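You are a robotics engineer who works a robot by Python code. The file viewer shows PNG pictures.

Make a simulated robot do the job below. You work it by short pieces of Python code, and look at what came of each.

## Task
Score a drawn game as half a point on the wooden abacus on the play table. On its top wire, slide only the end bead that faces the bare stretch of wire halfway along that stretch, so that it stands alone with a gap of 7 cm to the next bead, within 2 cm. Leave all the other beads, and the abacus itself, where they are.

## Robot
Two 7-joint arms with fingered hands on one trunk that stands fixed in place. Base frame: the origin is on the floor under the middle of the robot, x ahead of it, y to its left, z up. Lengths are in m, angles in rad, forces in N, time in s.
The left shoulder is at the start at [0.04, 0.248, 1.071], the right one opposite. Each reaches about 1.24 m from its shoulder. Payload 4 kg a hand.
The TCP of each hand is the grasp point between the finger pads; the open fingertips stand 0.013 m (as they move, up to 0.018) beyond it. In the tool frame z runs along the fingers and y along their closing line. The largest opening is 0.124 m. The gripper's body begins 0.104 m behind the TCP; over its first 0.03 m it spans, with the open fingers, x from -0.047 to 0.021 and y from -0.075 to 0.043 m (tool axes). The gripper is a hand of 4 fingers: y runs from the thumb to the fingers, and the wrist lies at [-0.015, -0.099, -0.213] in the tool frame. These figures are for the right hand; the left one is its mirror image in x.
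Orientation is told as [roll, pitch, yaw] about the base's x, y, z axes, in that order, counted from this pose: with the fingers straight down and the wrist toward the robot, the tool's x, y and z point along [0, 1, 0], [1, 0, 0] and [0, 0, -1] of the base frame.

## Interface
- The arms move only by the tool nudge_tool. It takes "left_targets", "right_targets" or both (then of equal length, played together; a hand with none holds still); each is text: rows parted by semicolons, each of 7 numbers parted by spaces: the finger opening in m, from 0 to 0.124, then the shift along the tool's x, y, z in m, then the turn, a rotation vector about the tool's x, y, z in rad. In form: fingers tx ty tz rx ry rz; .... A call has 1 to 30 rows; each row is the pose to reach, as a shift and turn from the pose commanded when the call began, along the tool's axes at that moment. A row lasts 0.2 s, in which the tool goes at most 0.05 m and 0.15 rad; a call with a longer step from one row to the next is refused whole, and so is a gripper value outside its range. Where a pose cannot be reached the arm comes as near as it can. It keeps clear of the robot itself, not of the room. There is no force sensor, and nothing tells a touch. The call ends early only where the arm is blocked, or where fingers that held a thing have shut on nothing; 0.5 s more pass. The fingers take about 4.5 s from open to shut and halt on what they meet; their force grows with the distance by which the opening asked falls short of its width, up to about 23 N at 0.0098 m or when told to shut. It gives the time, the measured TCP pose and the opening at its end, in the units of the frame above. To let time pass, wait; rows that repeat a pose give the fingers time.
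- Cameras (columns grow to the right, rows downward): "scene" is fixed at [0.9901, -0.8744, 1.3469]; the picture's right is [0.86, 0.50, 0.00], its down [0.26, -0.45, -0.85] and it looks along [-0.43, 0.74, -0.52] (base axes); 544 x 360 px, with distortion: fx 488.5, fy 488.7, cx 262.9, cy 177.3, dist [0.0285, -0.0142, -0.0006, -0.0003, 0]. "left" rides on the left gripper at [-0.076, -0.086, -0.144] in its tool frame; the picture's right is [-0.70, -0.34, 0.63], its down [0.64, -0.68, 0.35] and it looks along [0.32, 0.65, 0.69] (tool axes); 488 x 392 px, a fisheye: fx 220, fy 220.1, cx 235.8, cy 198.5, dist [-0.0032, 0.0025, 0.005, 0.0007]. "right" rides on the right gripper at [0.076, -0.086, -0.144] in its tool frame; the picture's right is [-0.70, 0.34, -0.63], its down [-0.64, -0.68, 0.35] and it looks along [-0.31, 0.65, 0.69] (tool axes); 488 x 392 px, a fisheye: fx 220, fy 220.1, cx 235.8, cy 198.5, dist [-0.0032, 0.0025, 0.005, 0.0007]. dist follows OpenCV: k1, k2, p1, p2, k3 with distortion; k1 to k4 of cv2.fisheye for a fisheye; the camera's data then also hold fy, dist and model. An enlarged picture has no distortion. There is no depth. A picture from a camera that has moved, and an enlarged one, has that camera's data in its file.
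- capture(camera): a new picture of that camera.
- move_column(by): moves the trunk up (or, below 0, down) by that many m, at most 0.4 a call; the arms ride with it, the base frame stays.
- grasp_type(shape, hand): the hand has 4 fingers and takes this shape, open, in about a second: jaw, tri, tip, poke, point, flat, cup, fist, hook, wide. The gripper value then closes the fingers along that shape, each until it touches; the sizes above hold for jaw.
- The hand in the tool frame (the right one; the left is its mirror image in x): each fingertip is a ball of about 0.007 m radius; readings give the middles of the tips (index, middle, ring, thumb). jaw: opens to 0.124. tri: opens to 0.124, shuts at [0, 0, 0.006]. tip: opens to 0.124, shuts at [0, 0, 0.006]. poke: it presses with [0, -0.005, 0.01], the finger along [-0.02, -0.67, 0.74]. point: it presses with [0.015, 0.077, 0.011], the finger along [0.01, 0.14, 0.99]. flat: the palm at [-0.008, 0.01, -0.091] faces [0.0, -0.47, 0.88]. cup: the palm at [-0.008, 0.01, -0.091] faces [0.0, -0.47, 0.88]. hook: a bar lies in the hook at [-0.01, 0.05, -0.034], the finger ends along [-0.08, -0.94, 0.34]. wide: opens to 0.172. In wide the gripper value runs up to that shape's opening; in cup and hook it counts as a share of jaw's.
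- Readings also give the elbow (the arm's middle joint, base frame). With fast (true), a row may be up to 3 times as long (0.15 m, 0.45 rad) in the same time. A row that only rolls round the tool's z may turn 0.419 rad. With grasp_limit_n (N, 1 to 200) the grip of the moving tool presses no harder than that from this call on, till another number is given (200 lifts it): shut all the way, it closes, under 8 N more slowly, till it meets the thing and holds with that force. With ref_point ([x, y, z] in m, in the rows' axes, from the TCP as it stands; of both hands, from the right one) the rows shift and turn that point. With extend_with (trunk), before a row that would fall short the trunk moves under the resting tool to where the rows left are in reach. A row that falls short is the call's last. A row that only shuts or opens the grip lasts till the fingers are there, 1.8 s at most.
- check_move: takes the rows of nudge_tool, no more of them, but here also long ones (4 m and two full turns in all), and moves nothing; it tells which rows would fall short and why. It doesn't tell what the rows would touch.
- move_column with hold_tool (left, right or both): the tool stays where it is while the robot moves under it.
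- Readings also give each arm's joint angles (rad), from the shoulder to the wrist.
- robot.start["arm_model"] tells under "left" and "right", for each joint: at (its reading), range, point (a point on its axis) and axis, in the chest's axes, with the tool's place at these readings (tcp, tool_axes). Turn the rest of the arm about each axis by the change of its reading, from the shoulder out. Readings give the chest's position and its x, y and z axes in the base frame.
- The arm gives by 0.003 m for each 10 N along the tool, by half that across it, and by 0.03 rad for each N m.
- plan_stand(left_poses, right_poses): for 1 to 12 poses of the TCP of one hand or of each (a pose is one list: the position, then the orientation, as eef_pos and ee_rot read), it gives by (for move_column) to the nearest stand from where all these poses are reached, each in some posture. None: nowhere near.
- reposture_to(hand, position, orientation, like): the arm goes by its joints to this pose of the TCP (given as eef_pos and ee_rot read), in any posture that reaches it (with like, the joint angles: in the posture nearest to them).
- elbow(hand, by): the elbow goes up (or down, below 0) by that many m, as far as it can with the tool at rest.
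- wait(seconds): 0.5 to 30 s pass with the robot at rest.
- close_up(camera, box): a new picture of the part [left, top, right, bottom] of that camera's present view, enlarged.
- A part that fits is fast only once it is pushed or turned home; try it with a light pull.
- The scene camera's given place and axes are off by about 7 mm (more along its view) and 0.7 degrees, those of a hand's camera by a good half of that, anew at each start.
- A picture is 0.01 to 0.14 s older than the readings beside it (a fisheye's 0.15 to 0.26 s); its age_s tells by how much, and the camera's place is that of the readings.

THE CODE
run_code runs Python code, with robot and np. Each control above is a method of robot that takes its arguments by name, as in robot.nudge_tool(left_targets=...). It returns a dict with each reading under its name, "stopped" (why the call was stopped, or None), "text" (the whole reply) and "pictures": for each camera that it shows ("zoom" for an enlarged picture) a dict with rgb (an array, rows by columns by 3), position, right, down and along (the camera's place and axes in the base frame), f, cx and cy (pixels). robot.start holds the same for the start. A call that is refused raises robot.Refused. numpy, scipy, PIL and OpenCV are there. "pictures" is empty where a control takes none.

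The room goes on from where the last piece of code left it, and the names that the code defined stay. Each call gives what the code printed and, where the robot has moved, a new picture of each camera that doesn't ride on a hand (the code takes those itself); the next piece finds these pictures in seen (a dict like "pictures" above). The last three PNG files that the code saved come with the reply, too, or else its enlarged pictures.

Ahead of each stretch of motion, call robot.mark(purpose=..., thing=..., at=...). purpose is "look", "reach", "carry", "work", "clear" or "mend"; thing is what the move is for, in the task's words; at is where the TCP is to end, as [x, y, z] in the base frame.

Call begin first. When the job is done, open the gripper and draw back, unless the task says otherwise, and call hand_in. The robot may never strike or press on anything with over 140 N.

Request:
begin()

```text
The code runs in /workdir/runs/start0.
time_s: 0.0
left_eef_pos: [0.8189, 0.015, 1.0058]
left_ee_rot: [0.002, -0.002, 0.001]
left_gripper_width: 0.1235
left_shape: jaw
left_fingertips: [[-0.0071, 0.0687, 0.0051], [0.0085, 0.0693, 0.0049], [0.0254, 0.0696, 0.0003], [-0.0001, -0.0682, 0.0012]]
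left_joint angles: [1.241, 0.106, -0.555, 1.644, 0.349, -1.97, 0.614]
left_elbow: [0.5132, 0.2849, 0.8652]
right_eef_pos: [0.5257, -0.5037, 1.0071]
right_ee_rot: [0.001, -0.003, 0.0]
right_gripper_width: 0.124
right_shape: jaw
right_fingertips: [[0.0076, 0.069, 0.0053], [-0.0091, 0.0687, 0.0052], [-0.0259, 0.0702, -0.0006], [0.0005, -0.0682, 0.0025]]
right_joint angles: [-0.063, 1.487, 0.604, 2.246, 1.372, -1.417, 0.634]
right_elbow: [0.0639, -0.7673, 1.0437]
trunk travel left (down, up): [-0.234, 0.244]
chest position: [-0.008, -0.002, 1.0773]
chest axes: [[0.9908, 0.0005, -0.1357], [-0.0002, 1.0, 0.0025], [0.1357, -0.0024, 0.9908]]
at 0 s; pictures: scene
```

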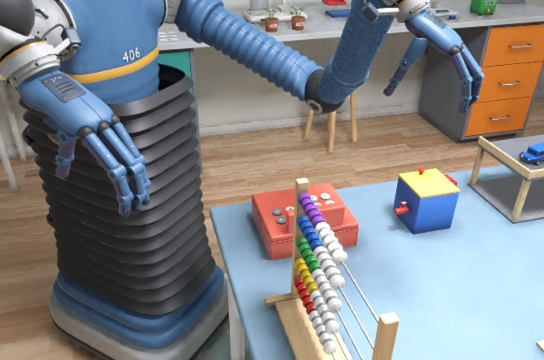

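```python
from PIL import Image
import cv2, json
print(robot.start.keys())
print(robot.start["arm_model"])
def save(p,name,scale=1):
    im=Image.fromarray(np.asarray(p['rgb']).astype(np.uint8))
    if scale!=1: im=im.resize((int(im.width*scale),int(im.height*scale)),Image.LANCZOS)
    im.save(name)
def meta(p): return {k:(np.round(v,4).tolist() if not isinstance(v,str) else v) for k,v in p.items() if k!='rgb'}
S0=robot.capture(camera='scene')['pictures']['scene']
L0=robot.capture(camera='left')['pictures']['left']
R0=robot.capture(camera='right')['pictures']['right']
for p,n in ((S0,'s0'),(L0,'l0'),(R0,'r0')):
    save(p,n+'.png',2); print(meta(p))
```

```text
dict_keys(['stopped', 'text', 'time_s', 'left_eef_pos', 'left_ee_rot', 'left_gripper_width', 'left_shape', 'left_fingertips', 'left_joint angles', 'left_elbow', 'right_eef_pos', 'right_ee_rot', 'right_gripper_width', 'right_shape', 'right_fingertips', 'right_joint angles', 'right_elbow', 'trunk travel left (down, up)', 'chest position', 'chest axes', 'pictures', 'arm_model'])
{'left': {'at': [1.24093, 0.10681, -0.55484, 1.64323, 0.34907, -1.9703, 0.61505], 'range': [[-1.15192, 2.96706], [-0.40143, 2.56563], [-2.56563, 2.56563], [0.03491, 2.51327], [-2.86234, 2.86234], [-2.00713, 2.00713], [-3.00197, 3.00197]], 'point': [[0.0474, 0.1654, 0.0001], [0.0474, 0.2507, -0.0001], [0.1938, 0.2672, -0.0514], [0.5477, 0.2865, -0.1424], [0.6234, 0.2078, -0.0283], [0.7099, 0.0354, 0.235], [0.7484, 0.0352, 0.1957]], 'axis': [[-0.0003, -1.0, 0.0025], [0.3304, 0.0022, 0.9438], [-0.9385, -0.1054, 0.3287], [-0.0888, -0.8464, -0.5251], [-0.2648, 0.5283, -0.8067], [-0.4118, -0.8184, -0.4007], [-0.7003, 0.0029, 0.7138]], 'slides': [False, False, False, False, False, False, False], 'tcp': [0.8358, 0.0196, 0.0365], 'tool_axes': [[0.0,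 1.0, -0.0041], [0.9915, 0.0005, 0.1297], [0.1297, -0.004, -0.9915]]}, 'right': {'at': [-0.06301, 1.48632, 0.60353, 2.24606, 1.37148, -1.41773, 0.63321], 'range': [[-1.15192, 2.96706], [-0.40143, 2.56563], [-2.56563, 2.56563], [0.03491, 2.51327], [-2.86234, 2.86234], [-2.00713, 2.00713], [-3.00197, 3.00197]], 'point': [[0.0473, -0.1601, 0.0009], [0.0473, -0.2454, 0.0011], [0.0463, -0.4009, -0.0116], [0.0755, -0.7654, -0.0229], [0.1988, -0.7048, 0.055], [0.4193, -0.5134, 0.2008], [0.4579, -0.5136, 0.1616]], 'axis': [[-0.0003, -1.0, 0.0025], [-0.9976, 0.0005, 0.0697], [-0.0062, -0.9966, -0.0818], [-0.509, -0.0672, 0.8581], [0.6757, 0.5864, 0.4468], [0.4219, -0.8046, 0.4179], [0.7004, -0.0034, -0.7137]], 'slides': [False, False, False, False, False, False, False], 'tcp': [0.5453, -0.4993, 0.0022], 'tool_axes': [[0.0006, 1.0, -0.0042], [0.9915, 0.0, 0.1298], [0.1298, -0.0043, -0.9915]]}}
{'position': [0.9901, -0.8744, 1.3469], 'right': [0.8637, 0.5041, 0.0], 'down': [0.2633, -0.4511, -0.8527], 'along': [-0.4298, 0.7365, -0.5224], 'f': 488.5, 'cx': 262.9, 'cy': 177.3, 'fy': 488.7, 'dist': [0.0285, -0.0142, -0.0006, -0.0003, 0.0], 'model': 'radial', 'age_s': 0.131}
{'position': [0.7326, -0.0613, 1.15], 'right': [-0.3357, -0.6961, -0.6346], 'down': [-0.6808, 0.645, -0.3472], 'along': [0.651, 0.3155, -0.6904], 'f': 220.0, 'cx': 235.8, 'cy': 198.5, 'fy': 220.1, 'dist': [-0.0032, 0.0025, 0.005, 0.0007], 'model': 'fisheye', 'age_s': 0.245}
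{'position': [0.4387, -0.4278, 1.15], 'right': [0.336, -0.6965, 0.6339], 'down': [-0.6818, -0.6442, -0.3465], 'along': [0.6498, -0.3158, -0.6915], 'f': 220.0, 'cx': 235.8, 'cy': 198.5, 'fy': 220.1, 'dist': [-0.0032, 0.0025, 0.005, 0.0007], 'model': 'fisheye', 'age_s': 0.199}
at 0 s; pictures: s0.png, l0.png, r0.png
```

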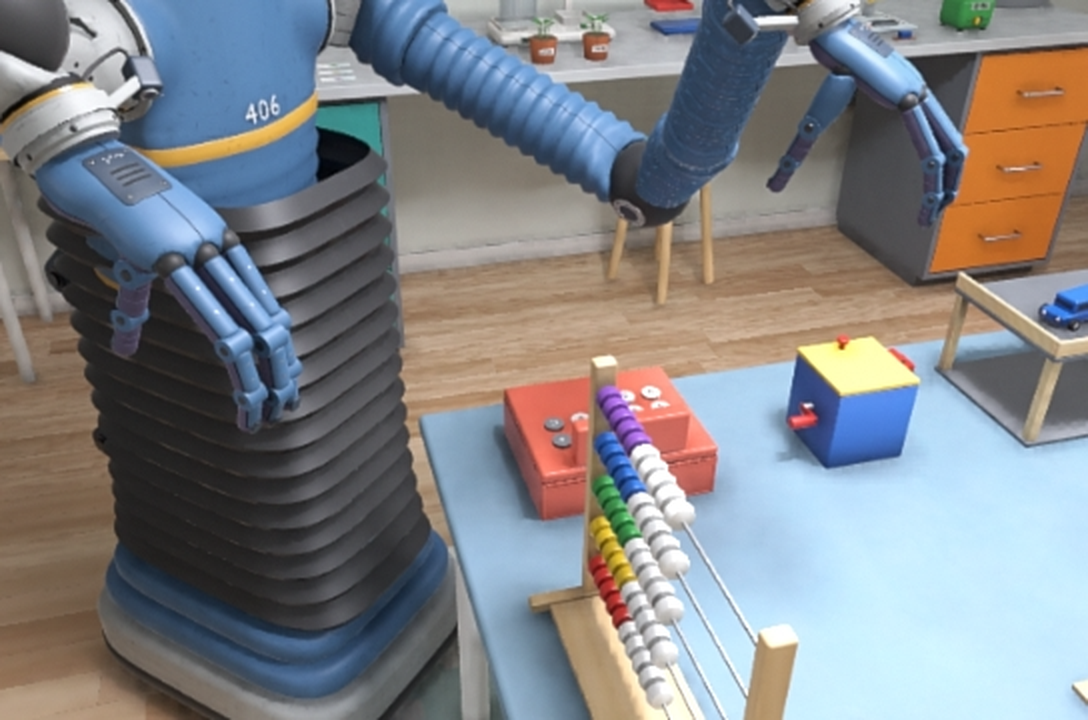

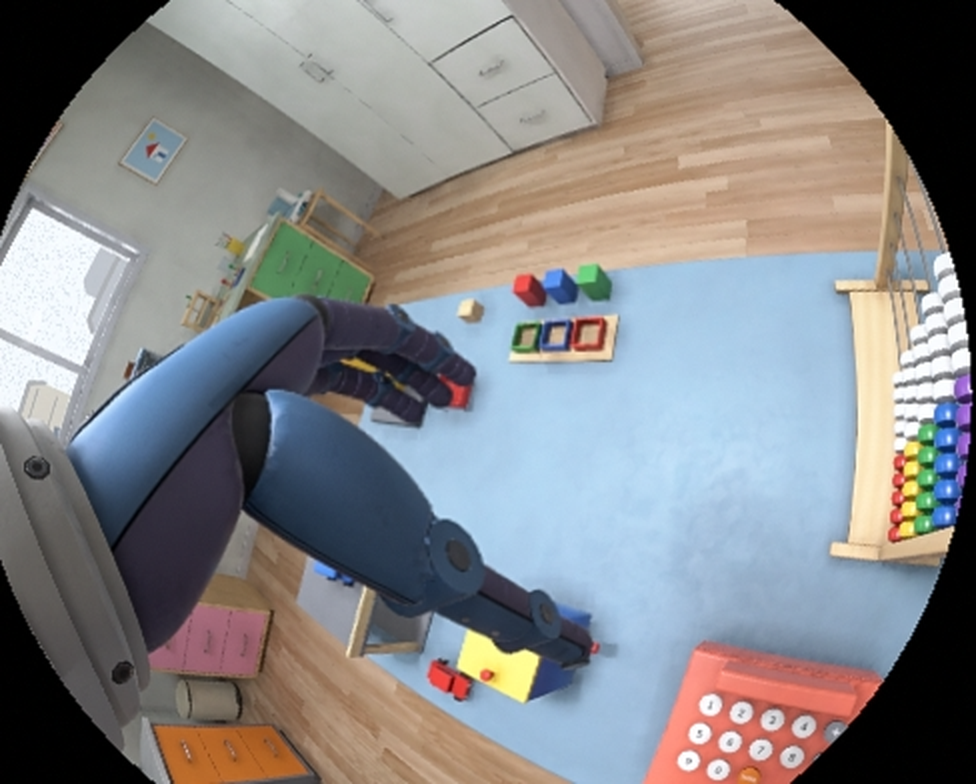

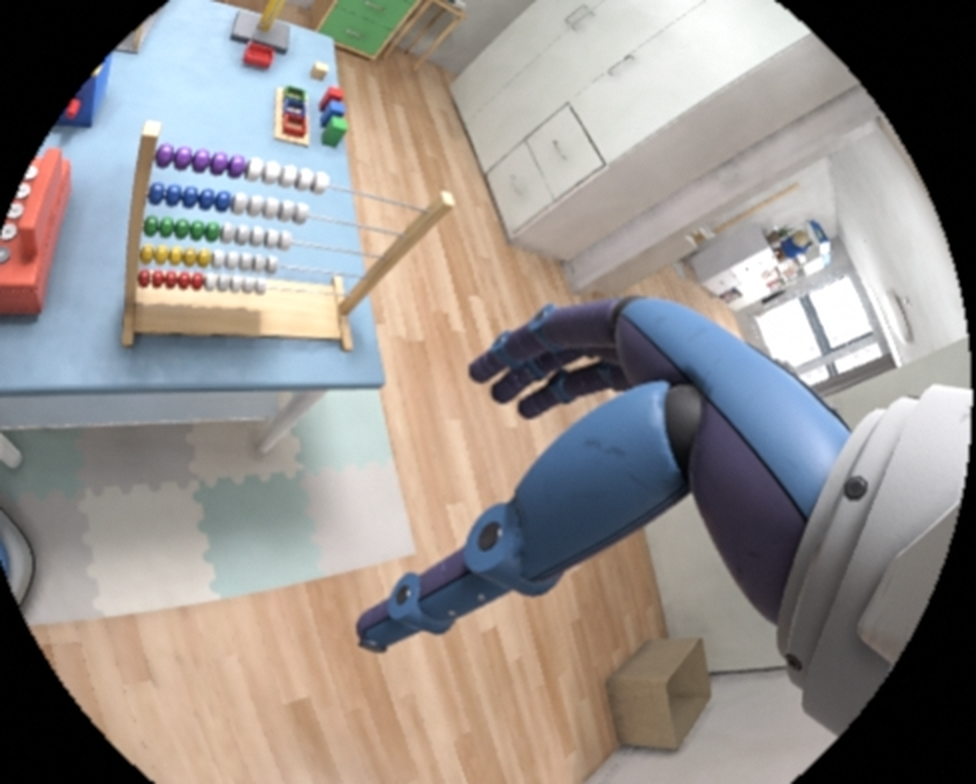

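```python
Z1=robot.close_up(camera='scene',box=[270,165,420,345])['pictures']['zoom']
Z2=robot.close_up(camera='right',box=[55,45,240,185])['pictures']['zoom']
Z3=robot.close_up(camera='left',box=[390,50,488,300])['pictures']['zoom']
for p,n in ((Z1,'z1'),(Z2,'z2'),(Z3,'z3')):
    save(p,n+'.png'); print(meta(p),p['rgb'].shape)
```

```text
{'position': [0.9901, -0.8744, 1.3469], 'right': [0.8637, 0.5041, 0.0], 'down': [0.2633, -0.4511, -0.8527], 'along': [-0.4298, 0.7365, -0.5224], 'f': 975.1, 'cx': 108.5, 'cy': 24.5, 'age_s': 0.131} (358, 544, 3)
{'position': [0.4387, -0.4278, 1.15], 'right': [0.336, -0.6965, 0.6339], 'down': [-0.6818, -0.6442, -0.3465], 'along': [0.6498, -0.3158, -0.6915], 'f': 345.4, 'cx': 480.0, 'cy': 458.1, 'age_s': 0.199} (488, 488, 3)
{'position': [0.7326, -0.0613, 1.15], 'right': [-0.3357, -0.6961, -0.6346], 'down': [-0.6808, 0.645, -0.3472], 'along': [0.651, 0.3155, -0.6904], 'f': 113.8, 'cx': 243.8, 'cy': 243.8, 'age_s': 0.245} (488, 488, 3)
at 0 s; pictures: z1.png, z2.png, z3.png
```

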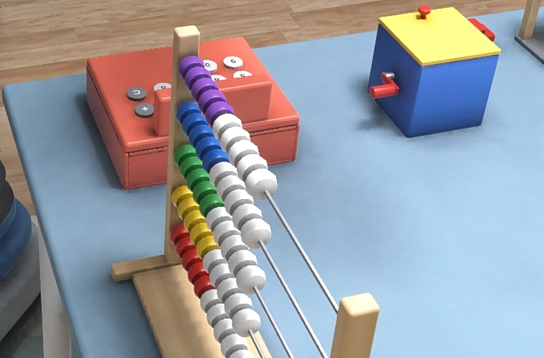

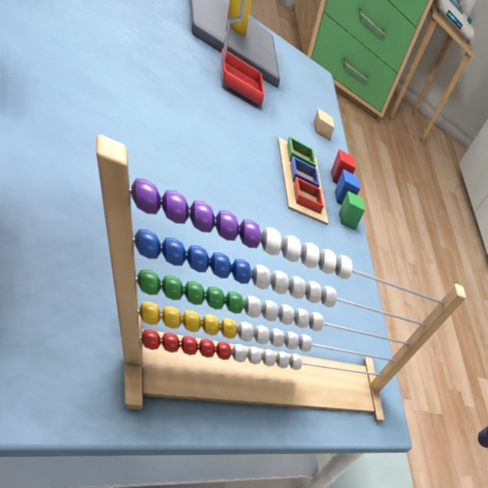

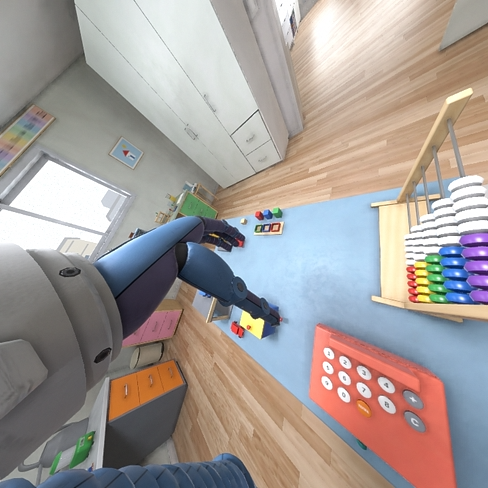

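```python
Z1=robot.close_up(camera='scene',box=[285,170,405,335])['pictures']['zoom']
Z4=robot.close_up(camera='right',box=[140,65,235,125])['pictures']['zoom']
Z5=robot.close_up(camera='right',box=[60,50,170,110])['pictures']['zoom']
for p,n in ((Z1,'z1'),(Z4,'z4'),(Z5,'z5')):
    save(p,n+'.png',2); print(meta(p),p['rgb'].shape)
```

```text
{'position': [0.9901, -0.8744, 1.3469], 'right': [0.8637, 0.5041, 0.0], 'down': [0.2633, -0.4511, -0.8527], 'along': [-0.4298, 0.7365, -0.5224], 'f': 1064.2, 'cx': 93.4, 'cy': 15.7, 'age_s': 0.131} (358, 544, 3)
{'position': [0.4387, -0.4278, 1.15], 'right': [0.336, -0.6965, 0.6339], 'down': [-0.6818, -0.6442, -0.3465], 'along': [0.6498, -0.3158, -0.6915], 'f': 910.2, 'cx': 491.0, 'cy': 744.0, 'age_s': 0.199} (488, 488, 3)
{'position': [0.4387, -0.4278, 1.15], 'right': [0.336, -0.6965, 0.6339], 'down': [-0.6818, -0.6442, -0.3465], 'along': [0.6498, -0.3158, -0.6915], 'f': 502.3, 'cx': 652.1, 'cy': 629.7, 'age_s': 0.199} (488, 488, 3)
at 0 s; pictures: z1.png, z4.png, z5.png
```

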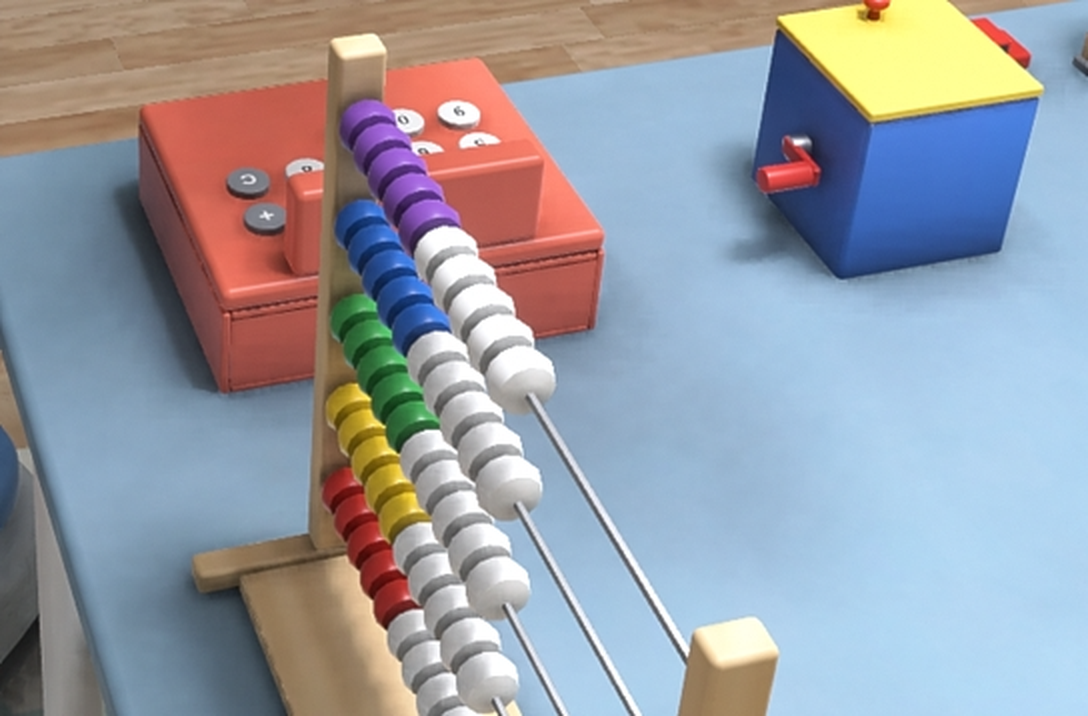

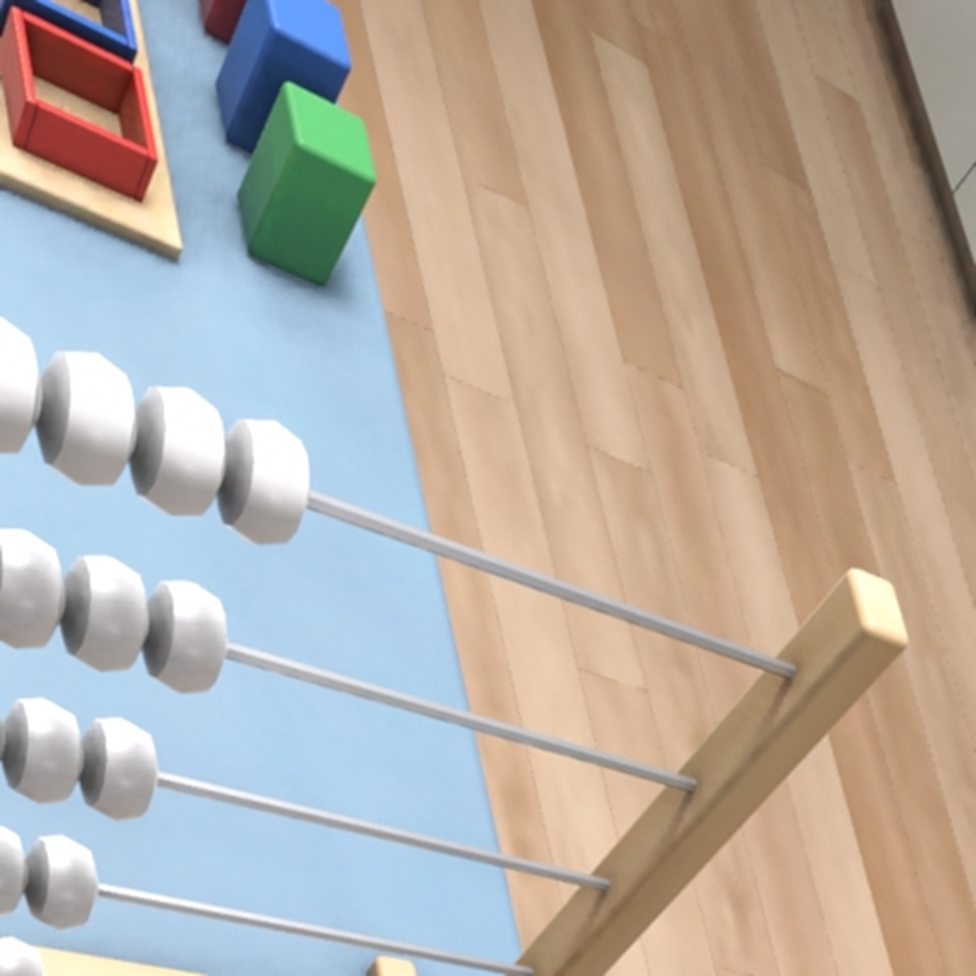

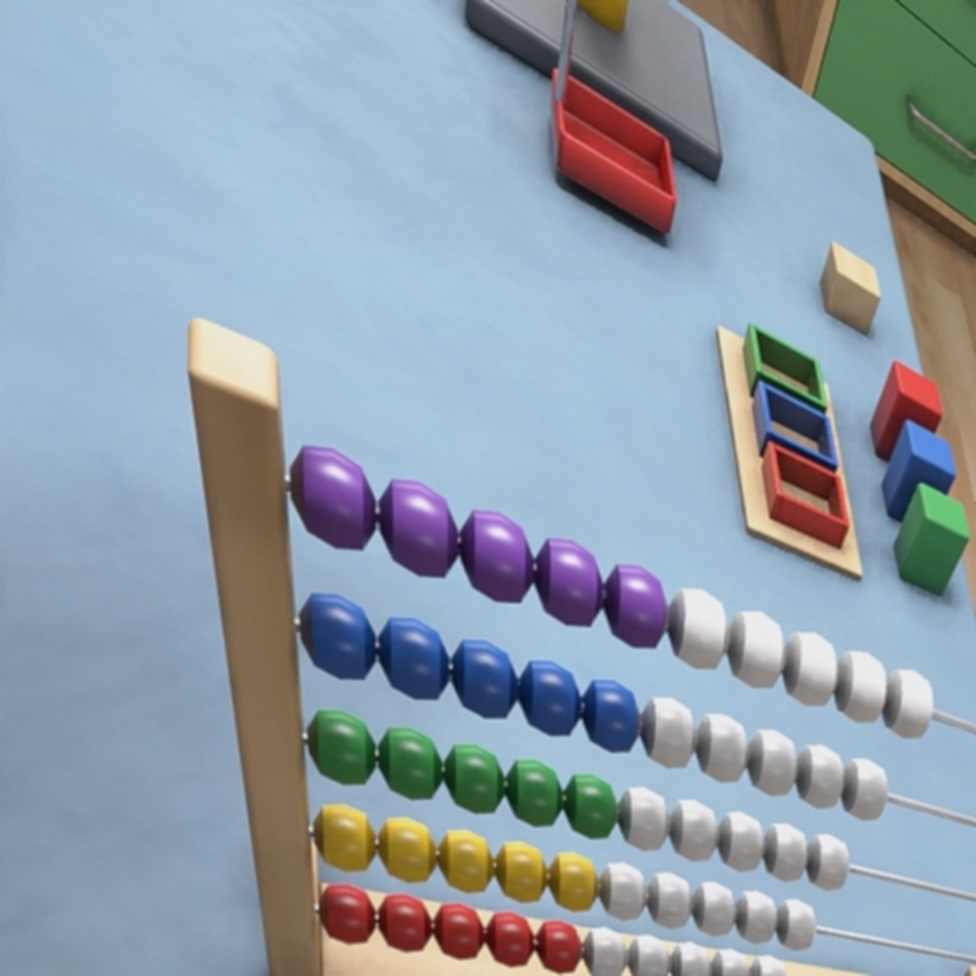

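```python
def ray(p,u,v,s=1):
    u=(u+0.5)/s-0.5; v=(v+0.5)/s-0.5
    x=(u-p['cx'])/p['f']; y=(v-p['cy'])/p.get('fy',p['f'])
    if p.get('model')=='fisheye':
        K=np.array([[p['f'],0,p['cx']],[0,p['fy'],p['cy']],[0,0,1]])
        thd=np.hypot(x,y); th=thd; k=p['dist']
        for _ in range(20): th=thd/(1+k[0]*th**2+k[1]*th**4+k[2]*th**6+k[3]*th**8)
        c=np.array([np.sin(th)*x/thd,np.sin(th)*y/thd,np.cos(th)])
    elif p.get('model')=='radial':
        K=np.array([[p['f'],0,p['cx']],[0,p['fy'],p['cy']],[0,0,1]])
        q=cv2.undistortPoints(np.array([[[u,v]]],float),K,np.array(p['dist']))[0,0]; c=np.array([q[0],q[1],1])
    else: c=np.array([x,y,1])
    d=c[0]*np.array(p['right'])+c[1]*np.array(p['down'])+c[2]*np.array(p['along'])
    return np.array(p['position']),d/np.linalg.norm(d)
def tri(*rs):
    A=np.zeros((3,3));b=np.zeros(3)
    for o,d in rs:
        M=np.eye(3)-np.outer(d,d);A+=M;b+=M@o
    X=np.linalg.solve(A,b)
    return X,[round(float(np.linalg.norm(np.cross(X-o,d))),4) for o,d in rs]
def proj(p,X,s=1):
    d=np.array(X)-np.array(p['position']); c=np.array([d@p['right'],d@p['down'],d@p['along']])
    if p.get('model')=='fisheye':
        r=np.hypot(c[0],c[1]); th=np.arctan2(r,c[2]); k=p['dist']
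        thd=th*(1+k[0]*th**2+k[1]*th**4+k[2]*th**6+k[3]*th**8); x,y=thd*c[0]/r,thd*c[1]/r
    else:
        x,y=c[0]/c[2],c[1]/c[2]
        if p.get('model')=='radial':
            k1,k2,p1,p2,k3=p['dist']; r2=x*x+y*y; f=1+k1*r2+k2*r2**2+k3*r2**3
            x,y=x*f+2*p1*x*y+p2*(r2+2*x*x),y*f+p1*(r2+2*y*y)+2*p2*x*y
    return (np.array([p['cx']+p['f']*x,p['cy']+p.get('fy',p['f'])*y])+0.5)*s-0.5
np.set_printoptions(precision=4,suppress=True)
print('end bead',tri(ray(Z1,520,379,2),ray(Z4,263,481,2)))
print('wire exit',tri(ray(Z1,531,398,2),ray(Z4,306,499,2)))
print('far post',tri(ray(Z1,735,640,2),ray(Z4,877,609,2)))
print('far post 3',tri(ray(Z1,735,640,2),ray(Z4,877,609,2),ray(Z3,462,92)))
print('near post',tri(ray(Z1,358,45,2),ray(Z5,233,363,2)))
print('first purple',tri(ray(Z1,367,125,2),ray(Z5,332,497,2)))
print('end bead2',tri(ray(Z1,509,488,2),ray(Z4,186,636,2)))
print('end bead3',tri(ray(Z1,498,587,2),ray(Z4,119,768,2)))
print('end bead4',tri(ray(Z1,487,681,2),ray(Z4,61,881,2)))
print('end bead 3cam',tri(ray(Z1,520,379,2),ray(Z4,263,481,2),ray(Z3,466,184)))
```

```text
end bead (array([ 0.7987, -0.3033,  0.8436]), [0.0047, 0.0047])
wire exit (array([ 0.8059, -0.3103,  0.843 ]), [0.0046, 0.0046])
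far post (array([ 0.9089, -0.4128,  0.8722]), [0.0036, 0.0036])
far post 3 (array([ 0.9072, -0.4149,  0.875 ]), [0.0039, 0.0048, 0.003])
near post (array([ 0.668 , -0.1744,  0.8755]), [0.0049, 0.0049])
first purple (array([ 0.6801, -0.1868,  0.8461]), [0.005, 0.005])
end bead2 (array([ 0.7994, -0.3033,  0.7912]), [0.0051, 0.0051])
end bead3 (array([ 0.7994, -0.303 ,  0.7393]), [0.0051, 0.0051])
end bead4 (array([ 0.7993, -0.3028,  0.6871]), [0.0055, 0.0055])
end bead 3cam (array([ 0.797 , -0.3036,  0.8439]), [0.0045, 0.0053, 0.0024])
at 0 s; pictures: none, as the robot has not moved
```

```python
from scipy.spatial.transform import Rotation as Rot
Rz0=np.array([[0,1,0],[1,0,0],[0,0,-1.]]).T
def Rof(rpy): return Rot.from_euler('xyz',rpy).as_matrix()@Rz0
cmdP=np.array(robot.start['right_eef_pos']); cmdR=Rof(robot.start['right_ee_rot'])
def row(g,P,R):
    t=cmdR.T@(np.array(P)-cmdP); r=Rot.from_matrix(cmdR.T@R).as_rotvec()
    return ' '.join('%.5f'%x for x in [g,*t,*r])
B=np.array([0.798,-0.3035,0.8438]); w=np.array([0.9089-0.668,-0.4128+0.1744,0]); w/=np.linalg.norm(w)
yaw=np.arctan2(w[1],w[0])+np.pi/2; print(w,yaw)
Rg=Rof([0,0,yaw])
rows=[row(0.06,B+[0,0,0.08],Rg),row(0.05,B+[0,0,0.005],Rg),row(0.03,B+0.07*w+[0,0,0.005],Rg),row(0.05,B+0.07*w+[0,0,0.12],Rg)]
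print(robot.check_move(right_targets=';'.join(rows))['text'])
```

```text
[ 0.7108 -0.7034  0.    ] 0.7906140560089214
every row is in reach
right fingertips at the last pose, as now bent (base frame): [[0.892, -0.298, 0.957], [0.904, -0.31, 0.957], [0.917, -0.321, 0.962], [0.801, -0.401, 0.961]]
at 0 s; pictures: scene
```

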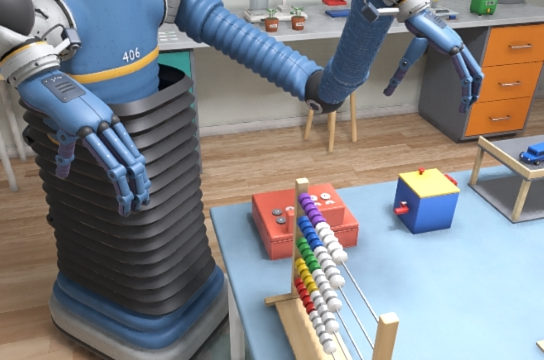

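```python
cmdG=0.124
def go(P,R=None,g=None,n=8,**kw):
    global cmdP,cmdR,cmdG
    R=cmdR if R is None else R; g=cmdG if g is None else g; P=np.array(P,float)
    rv=Rot.from_matrix(cmdR.T@R).as_rotvec(); rows=[]
    for i in range(1,n+1):
        t=i/n; s=t*t*(3-2*t)
        rows.append(row(cmdG+(g-cmdG)*t,cmdP+(P-cmdP)*s,cmdR@Rot.from_rotvec(rv*s).as_matrix()))
    r=robot.nudge_tool(right_targets=';'.join(rows),**kw)
    cmdP,cmdR,cmdG=P,R,g
    show(r); return r
def show(r):
    for k in ('stopped','time_s','right_eef_pos','right_ee_rot','right_gripper_width','right_fingertips','right_elbow'): print(k,r.get(k))
H=B+[0,0,0.065]
robot.mark(purpose='reach',thing='end bead on the top wire of the abacus',at=H.tolist())
r=robot.grasp_type(shape='tip',hand='right'); show(r)
r=go(H,Rg,0.056,n=14)
R1=robot.capture(camera='right')['pictures']['right']; save(R1,'r1.png',2)
print(proj(R1,B),proj(R1,r['right_eef_pos']))
```

```text
stopped None
time_s 0.9
right_eef_pos [0.5258, -0.5042, 1.0072]
right_ee_rot [0.003, -0.003, 0.0]
right_gripper_width 0.1227
right_fingertips [[0.0003, 0.0692, 0.0057], [-0.0075, -0.0073, -0.0543], [-0.0241, -0.01, -0.0638], [0.0005, -0.0682, 0.0025]]
right_elbow [0.0639, -0.7673, 1.0437]
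stopped None
time_s 4.8
right_eef_pos [0.7989, -0.3028, 0.9077]
right_ee_rot [-0.001, -0.003, 0.789]
right_gripper_width 0.0566
right_fingertips [[0.0006, 0.0349, 0.0046], [-0.009, -0.0069, -0.0565], [-0.0238, -0.0094, -0.0673], [0.0003, -0.0376, 0.006]]
right_elbow [0.3507, -0.6306, 1.2428]
[189.041  258.0123] [225.6457 246.6153]
at 5 s; pictures: scene, r1.png
```

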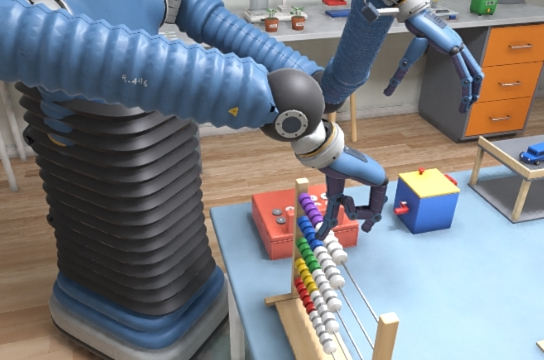

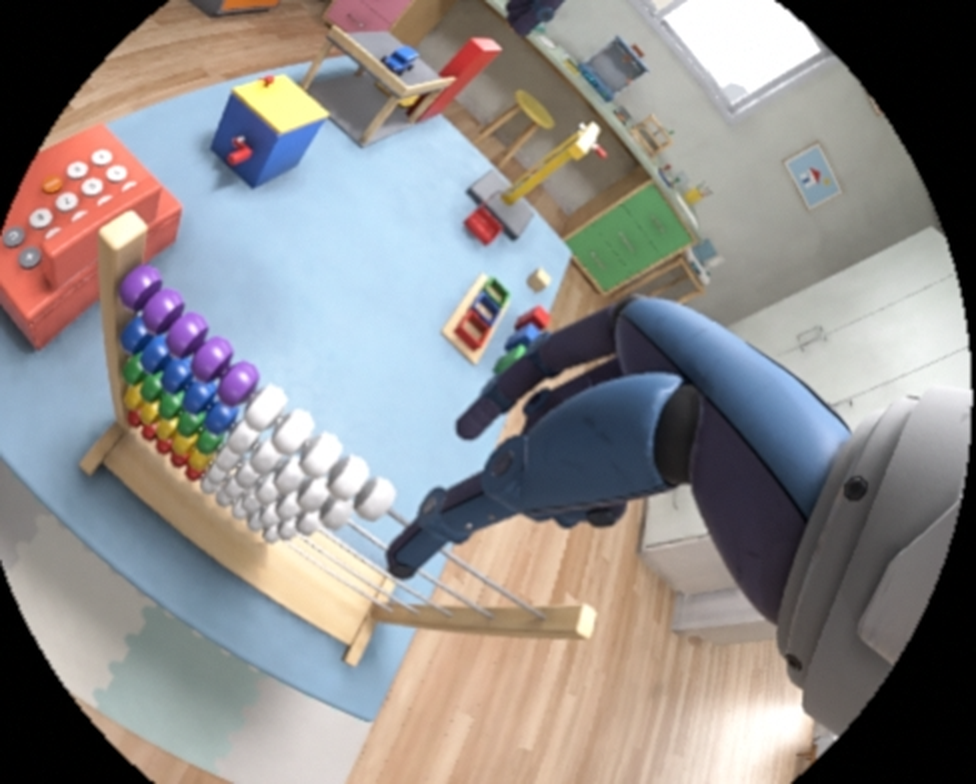

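```python
r1=r
Y1=robot.close_up(camera='right',box=[155,195,255,295])['pictures']['zoom']
Y2=robot.close_up(camera='right',box=[205,250,305,340])['pictures']['zoom']
Y3=robot.close_up(camera='scene',box=[300,195,400,275])['pictures']['zoom']
def tips(r): 
    R=Rof(r['right_ee_rot']); return np.array(r['right_eef_pos'])+np.array(r['right_fingertips'])@R.T
T1=tips(r1); print(T1)
for p,n in ((Y1,'y1'),(Y2,'y2'),(Y3,'y3')):
    save(p,n+'.png',2); print(meta(p),p['rgb'].shape, proj(p,T1[0],2),proj(p,T1[3],2),proj(p,B,2))
```

```text
[[ 0.8231 -0.2776  0.9032]
 [ 0.8003 -0.3141  0.9642]
 [ 0.809  -0.3263  0.975 ]
 [ 0.7722 -0.3293  0.9016]]
{'position': [0.6829, -0.3106, 1.0514], 'right': [0.7303, -0.2526, 0.6347], 'down': [-0.0222, -0.9374, -0.3477], 'along': [0.6828, 0.2398, -0.6901], 'f': 956.0, 'cx': 396.7, 'cy': 16.0, 'age_s': 0.19} (488, 488, 3) [793.6761 194.8749] [493.1939 840.8789] [370.5491 571.0726]
{'position': [0.6829, -0.3106, 1.0514], 'right': [0.7303, -0.2526, 0.6347], 'down': [-0.0222, -0.9374, -0.3477], 'along': [0.6828, 0.2398, -0.6901], 'f': 892.8, 'cx': 146.6, 'cy': -211.7, 'age_s': 0.19} (488, 488, 3) [ 293.4909 -271.2595] [ 12.8732 332.0379] [-101.6637   80.0682]
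{'position': [0.9901, -0.8744, 1.3469], 'right': [0.8637, 0.5041, 0.0], 'down': [0.2633, -0.4511, -0.8527], 'along': [-0.4298, 0.7365, -0.5224], 'f': 2191.0, 'cx': -118.2, 'cy': -79.3, 'age_s': 0.123} (358, 544, 3) [687.4592 226.0619] [285.6157 302.1377] [461.43   533.5457]
at 5 s; pictures: y1.png, y2.png, y3.png
```

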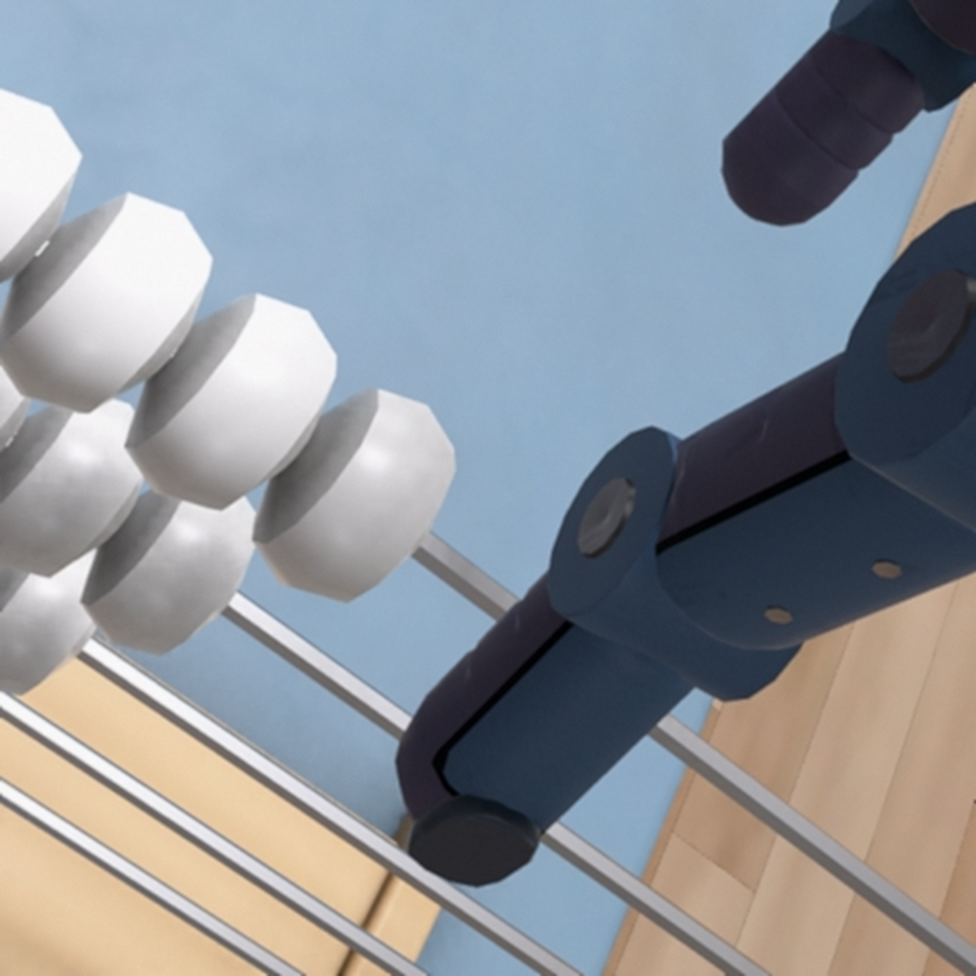

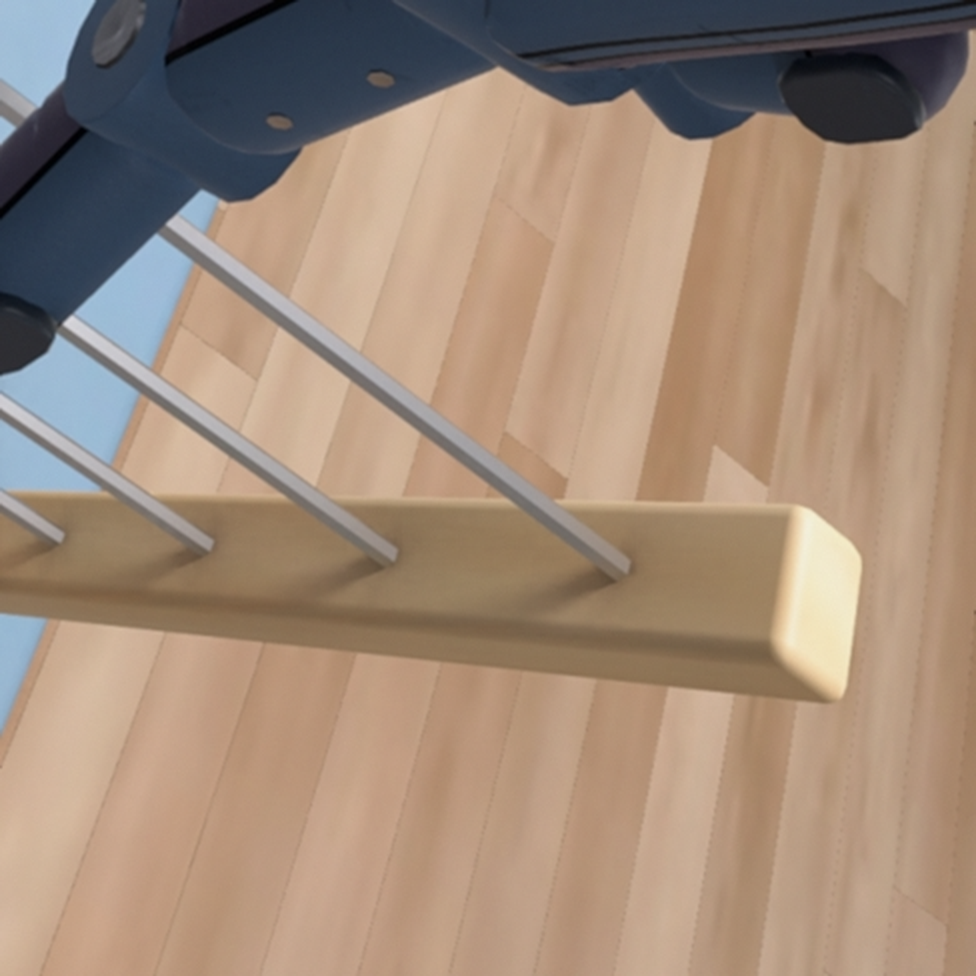

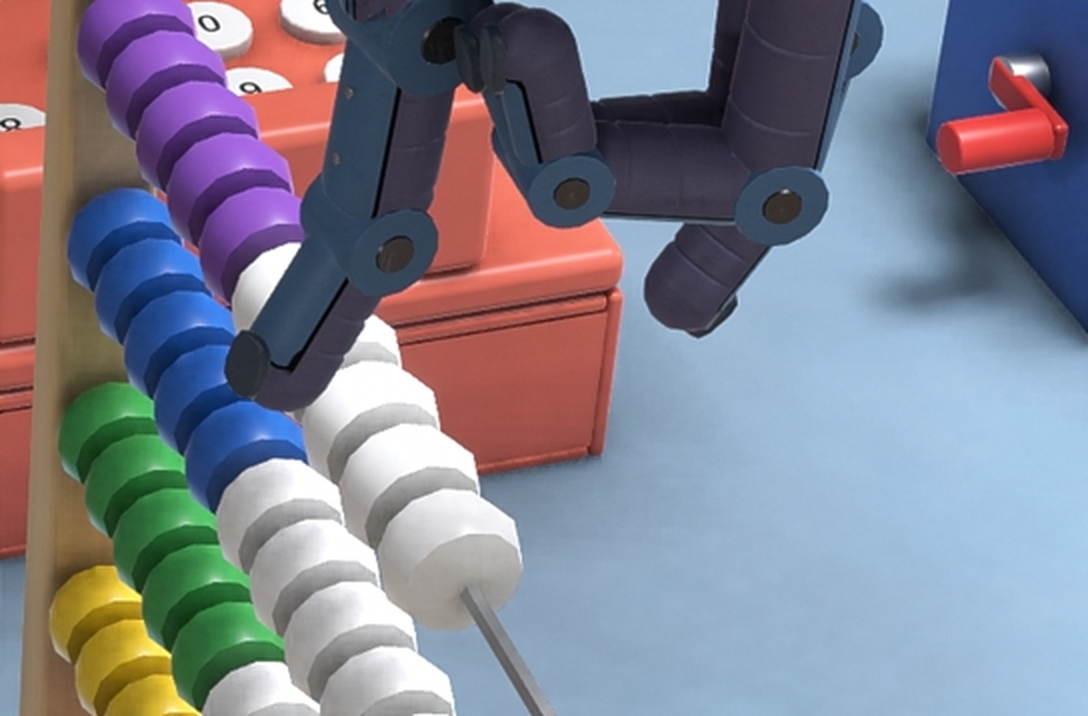

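```python
c=robot.close_up(camera='scene',box=[375,55,495,125]); Y4=c['pictures']['zoom']
TL=np.array(r1['left_eef_pos'])+np.array(r1['left_fingertips'])@Rof(r1['left_ee_rot']).T
print(TL,[proj(Y4,t,2) for t in TL]); save(Y4,'y4.png',2)
Y5=robot.close_up(camera='right',box=[40,100,140,215])['pictures']['zoom']; save(Y5,'y5.png',2)
```

```text
[[0.8878 0.0078 1.0009]
 [0.8884 0.0234 1.0011]
 [0.8887 0.0403 1.0058]
 [0.7509 0.0146 1.0044]] [array([798.3678, 489.7215]), array([817.717 , 462.3355]), array([840.9946, 412.6253]), array([130.4335, 332.7947])]
at 5 s; pictures: y4.png, y5.png
```

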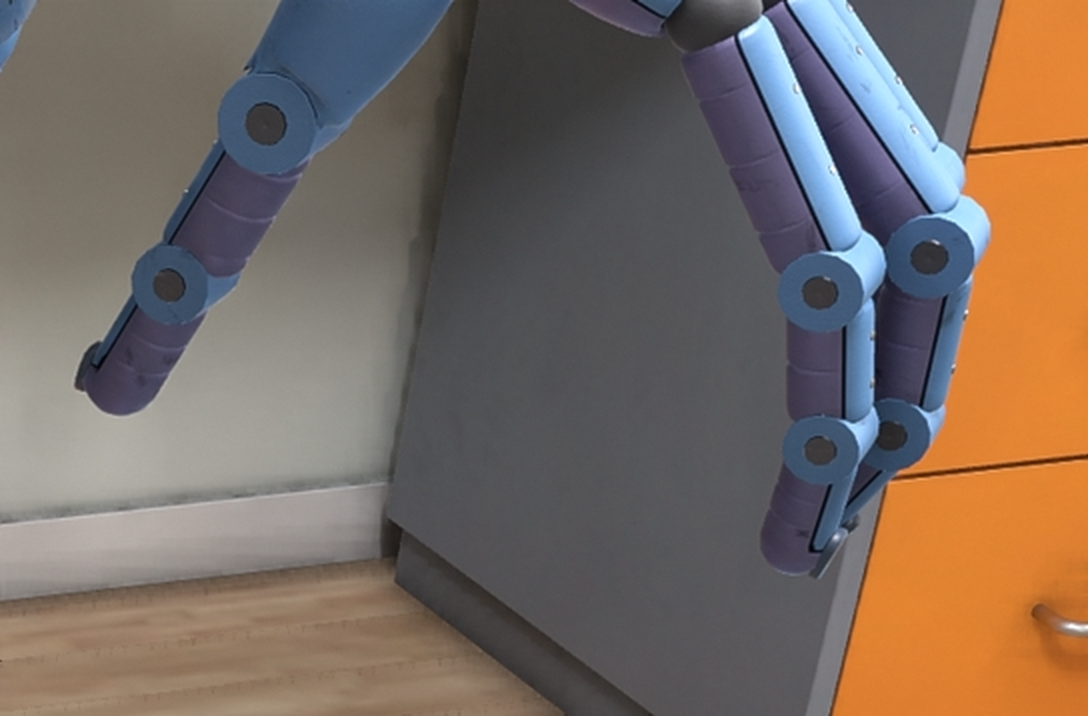

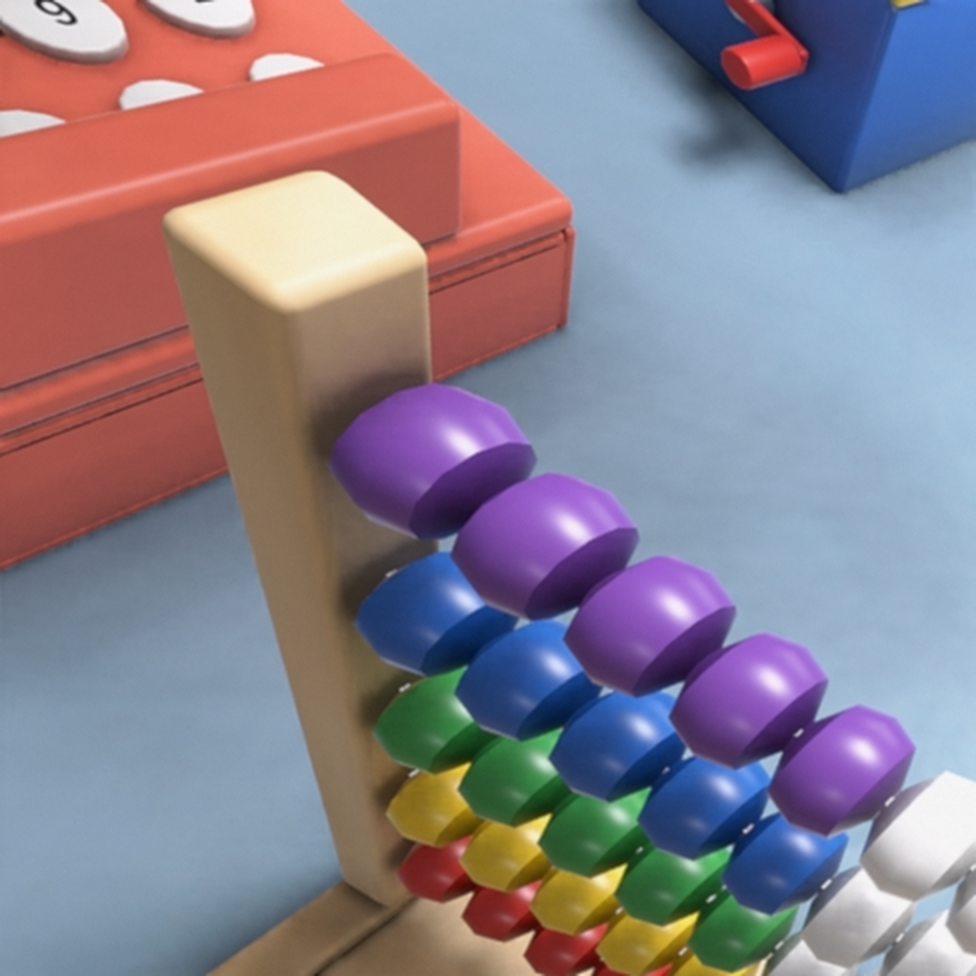

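```python
from scipy.optimize import least_squares
def corr(p,x):
    A=np.array([p['right'],p['down'],p['along']]).T
    A2=A@Rot.from_rotvec(x[3:6]).as_matrix()
    q=dict(p); q['position']=np.array(p['position'])+A@x[:3]; q['right'],q['down'],q['along']=A2.T; return q
# (camera, picture, point, u, v, sigma m)
obs=[('s',Z1,'b10',520,379),('s',Y3,'b10',450,560),('r',Z4,'b10',263,481),('r',Y1,'b10',354,495),
('r',Z4,'b9',177,451),('r',Y1,'b9',231,401),('r',Z4,'b8',86,418),('r',Y1,'b8',105,302),
('s',Z1,'fp',735,640),('r',Z4,'fp',877,609),('r',Y2,'fp',820,603),
('r',Z4,'we',792,672),('r',Y2,'we',624,572),
('s',Z1,'np',358,45),('r',Z5,'np',233,363),('r',Y5,'np',297,237),
('s',Z1,'b1',367,126),('r',Z5,'b1',332,497),('r',Y5,'b1',433,461),
('r',Z5,'b5',635,606),('r',Y5,'b5',842,769),
('s',Z1,'c10',509,488),('r',Z4,'c10',186,636),('r',Y1,'c10',168,567),
('s',Y3,T1[0],686,290),('s',Y3,T1[3],287,367),('r',Y1,T1[0],782,168),('r',Y1,T1[3],470,780),
('s',Y4,TL[0],793,544),('s',Y4,TL[3],121,380)]
def fit(obs):
    names=sorted({o[2] for o in obs if isinstance(o[2],str)})
    X0=[tri(*[ray(o[1],o[3],o[4],2) for o in obs if isinstance(o[2],str) and o[2]==n])[0] for n in names]
    def res(x,pr=False):
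        P=dict(zip(names,x[12:].reshape(-1,3))); out=[]
        for c,p,n,u,v in obs:
            q=corr(p,x[:6] if c=='s' else x[6:12]); X=P[n] if isinstance(n,str) else n
            o,d=ray(q,u,v,2); e=np.cross(X-o,d); out+=list(e/(0.0006 if isinstance(n,str) else 0.0008))
            if pr: print(c,n,round(np.linalg.norm(e)*1000,1),end='; ')
        out+=list(x[:3]/0.006)+list(x[3:6]/0.01)+list(x[6:9]/0.0035)+list(x[9:12]/0.006)
        out+=[(P['b1'][2]-P['we'][2])/0.0007,(P['np'][2]-P['fp'][2])/0.0007]
        return np.array(out)
    s=least_squares(res,np.r_[np.zeros(12),np.ravel(X0)]); res(s.x,True); print()
    return s.x[:6],s.x[6:12],dict(zip(names,s.x[12:].reshape(-1,3)))
xs,xr,P=fit(obs); print(xs,xr)
for k,v in P.items(): print(k,v)
d=P['we']-P['b1']; print(np.degrees(np.arctan2(d[1],d[0])),np.linalg.norm(P['b10']-P['b1'])/9,np.linalg.norm(P['we']-P['b10']))
```

```text
s b10 0.3; s b10 0.4; r b10 0.2; r b10 0.2; r b9 0.1; r b9 0.1; r b8 0.0; r b8 0.0; s fp 0.2; r fp 0.4; r fp 0.5; r we 0.3; r we 0.2; s np 0.3; r np 0.2; r np 0.1; s b1 0.2; r b1 0.1; r b1 0.2; r b5 0.0; r b5 0.0; s c10 0.2; r c10 0.5; r c10 0.5; s [ 0.8231 -0.2776  0.9032] 0.2; s [ 0.7722 -0.3293  0.9016] 0.9; r [ 0.8231 -0.2776  0.9032] 0.5; r [ 0.7722 -0.3293  0.9016] 0.9; s [0.8878 0.0078 1.0009] 0.3; s [0.7509 0.0146 1.0044] 0.5; 
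[-0.0033 -0.0084  0.0052  0.0024  0.0062 -0.0007] [ 0.0018  0.0035 -0.0057  0.0029 -0.0011 -0.0072]
b1 [ 0.6766 -0.1815  0.8492]
b10 [ 0.7948 -0.2996  0.8485]
b5 [ 0.7295 -0.2336  0.8485]
b8 [ 0.7694 -0.2731  0.8481]
b9 [ 0.7819 -0.2863  0.8484]
c10 [ 0.7948 -0.2997  0.7965]
fp [ 0.9042 -0.4091  0.8783]
np [ 0.6643 -0.1686  0.8786]
we [ 0.8983 -0.4036  0.849 ]
-45.04835691954322 0.018560762708418915 0.146739500965151
at 5 s; pictures: none, as the robot has not moved
```

```python
B=np.array([0.7949,-0.2996,0.8487]); w=np.array([1,-1,0])/np.sqrt(2); nrm=np.array([1,1,0])/np.sqrt(2)
Rg=Rof([0,0,np.pi/4]); G=B+[0,0,0.006]
robot.mark(purpose='reach',thing='end bead on the top wire of the abacus',at=G.tolist())
r2=go(G,Rg,0.038,n=6)
T2=tips(r2); print(T2,(T2[0]+T2[3])/2-B)
X1=robot.close_up(camera='right',box=[175,195,275,295])['pictures']['zoom']
X3=robot.close_up(camera='scene',box=[295,210,395,290])['pictures']['zoom']
for p,x,n in ((X1,xr,'x1'),(X3,xs,'x3')):
    save(p,n+'.png',2); q=corr(p,x); print(proj(q,T2[0],2),proj(q,T2[3],2),proj(q,B,2))
```

```text
stopped None
time_s 7.1
right_eef_pos [0.7969, -0.2996, 0.8526]
right_ee_rot [0.0, -0.003, 0.789]
right_gripper_width 0.0388
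right_fingertips [[-0.0007, 0.0253, 0.0043], [-0.0092, -0.006, -0.0581], [-0.0238, -0.0094, -0.0673], [0.0012, -0.0301, 0.0073]]
right_elbow [0.3645, -0.6261, 1.2244]
[[ 0.8152 -0.2821  0.8484]
 [ 0.7991 -0.3105  0.9107]
 [ 0.807  -0.3232  0.9199]
 [ 0.7749 -0.3201  0.8452]] [ 0.0001 -0.0015 -0.0019]
[556.164  253.3749] [291.6558 726.1315] [442.909  448.6225]
[643.3225 405.7882] [341.2474 467.258 ] [496.7162 422.6574]
at 7 s; pictures: scene, x1.png, x3.png
```

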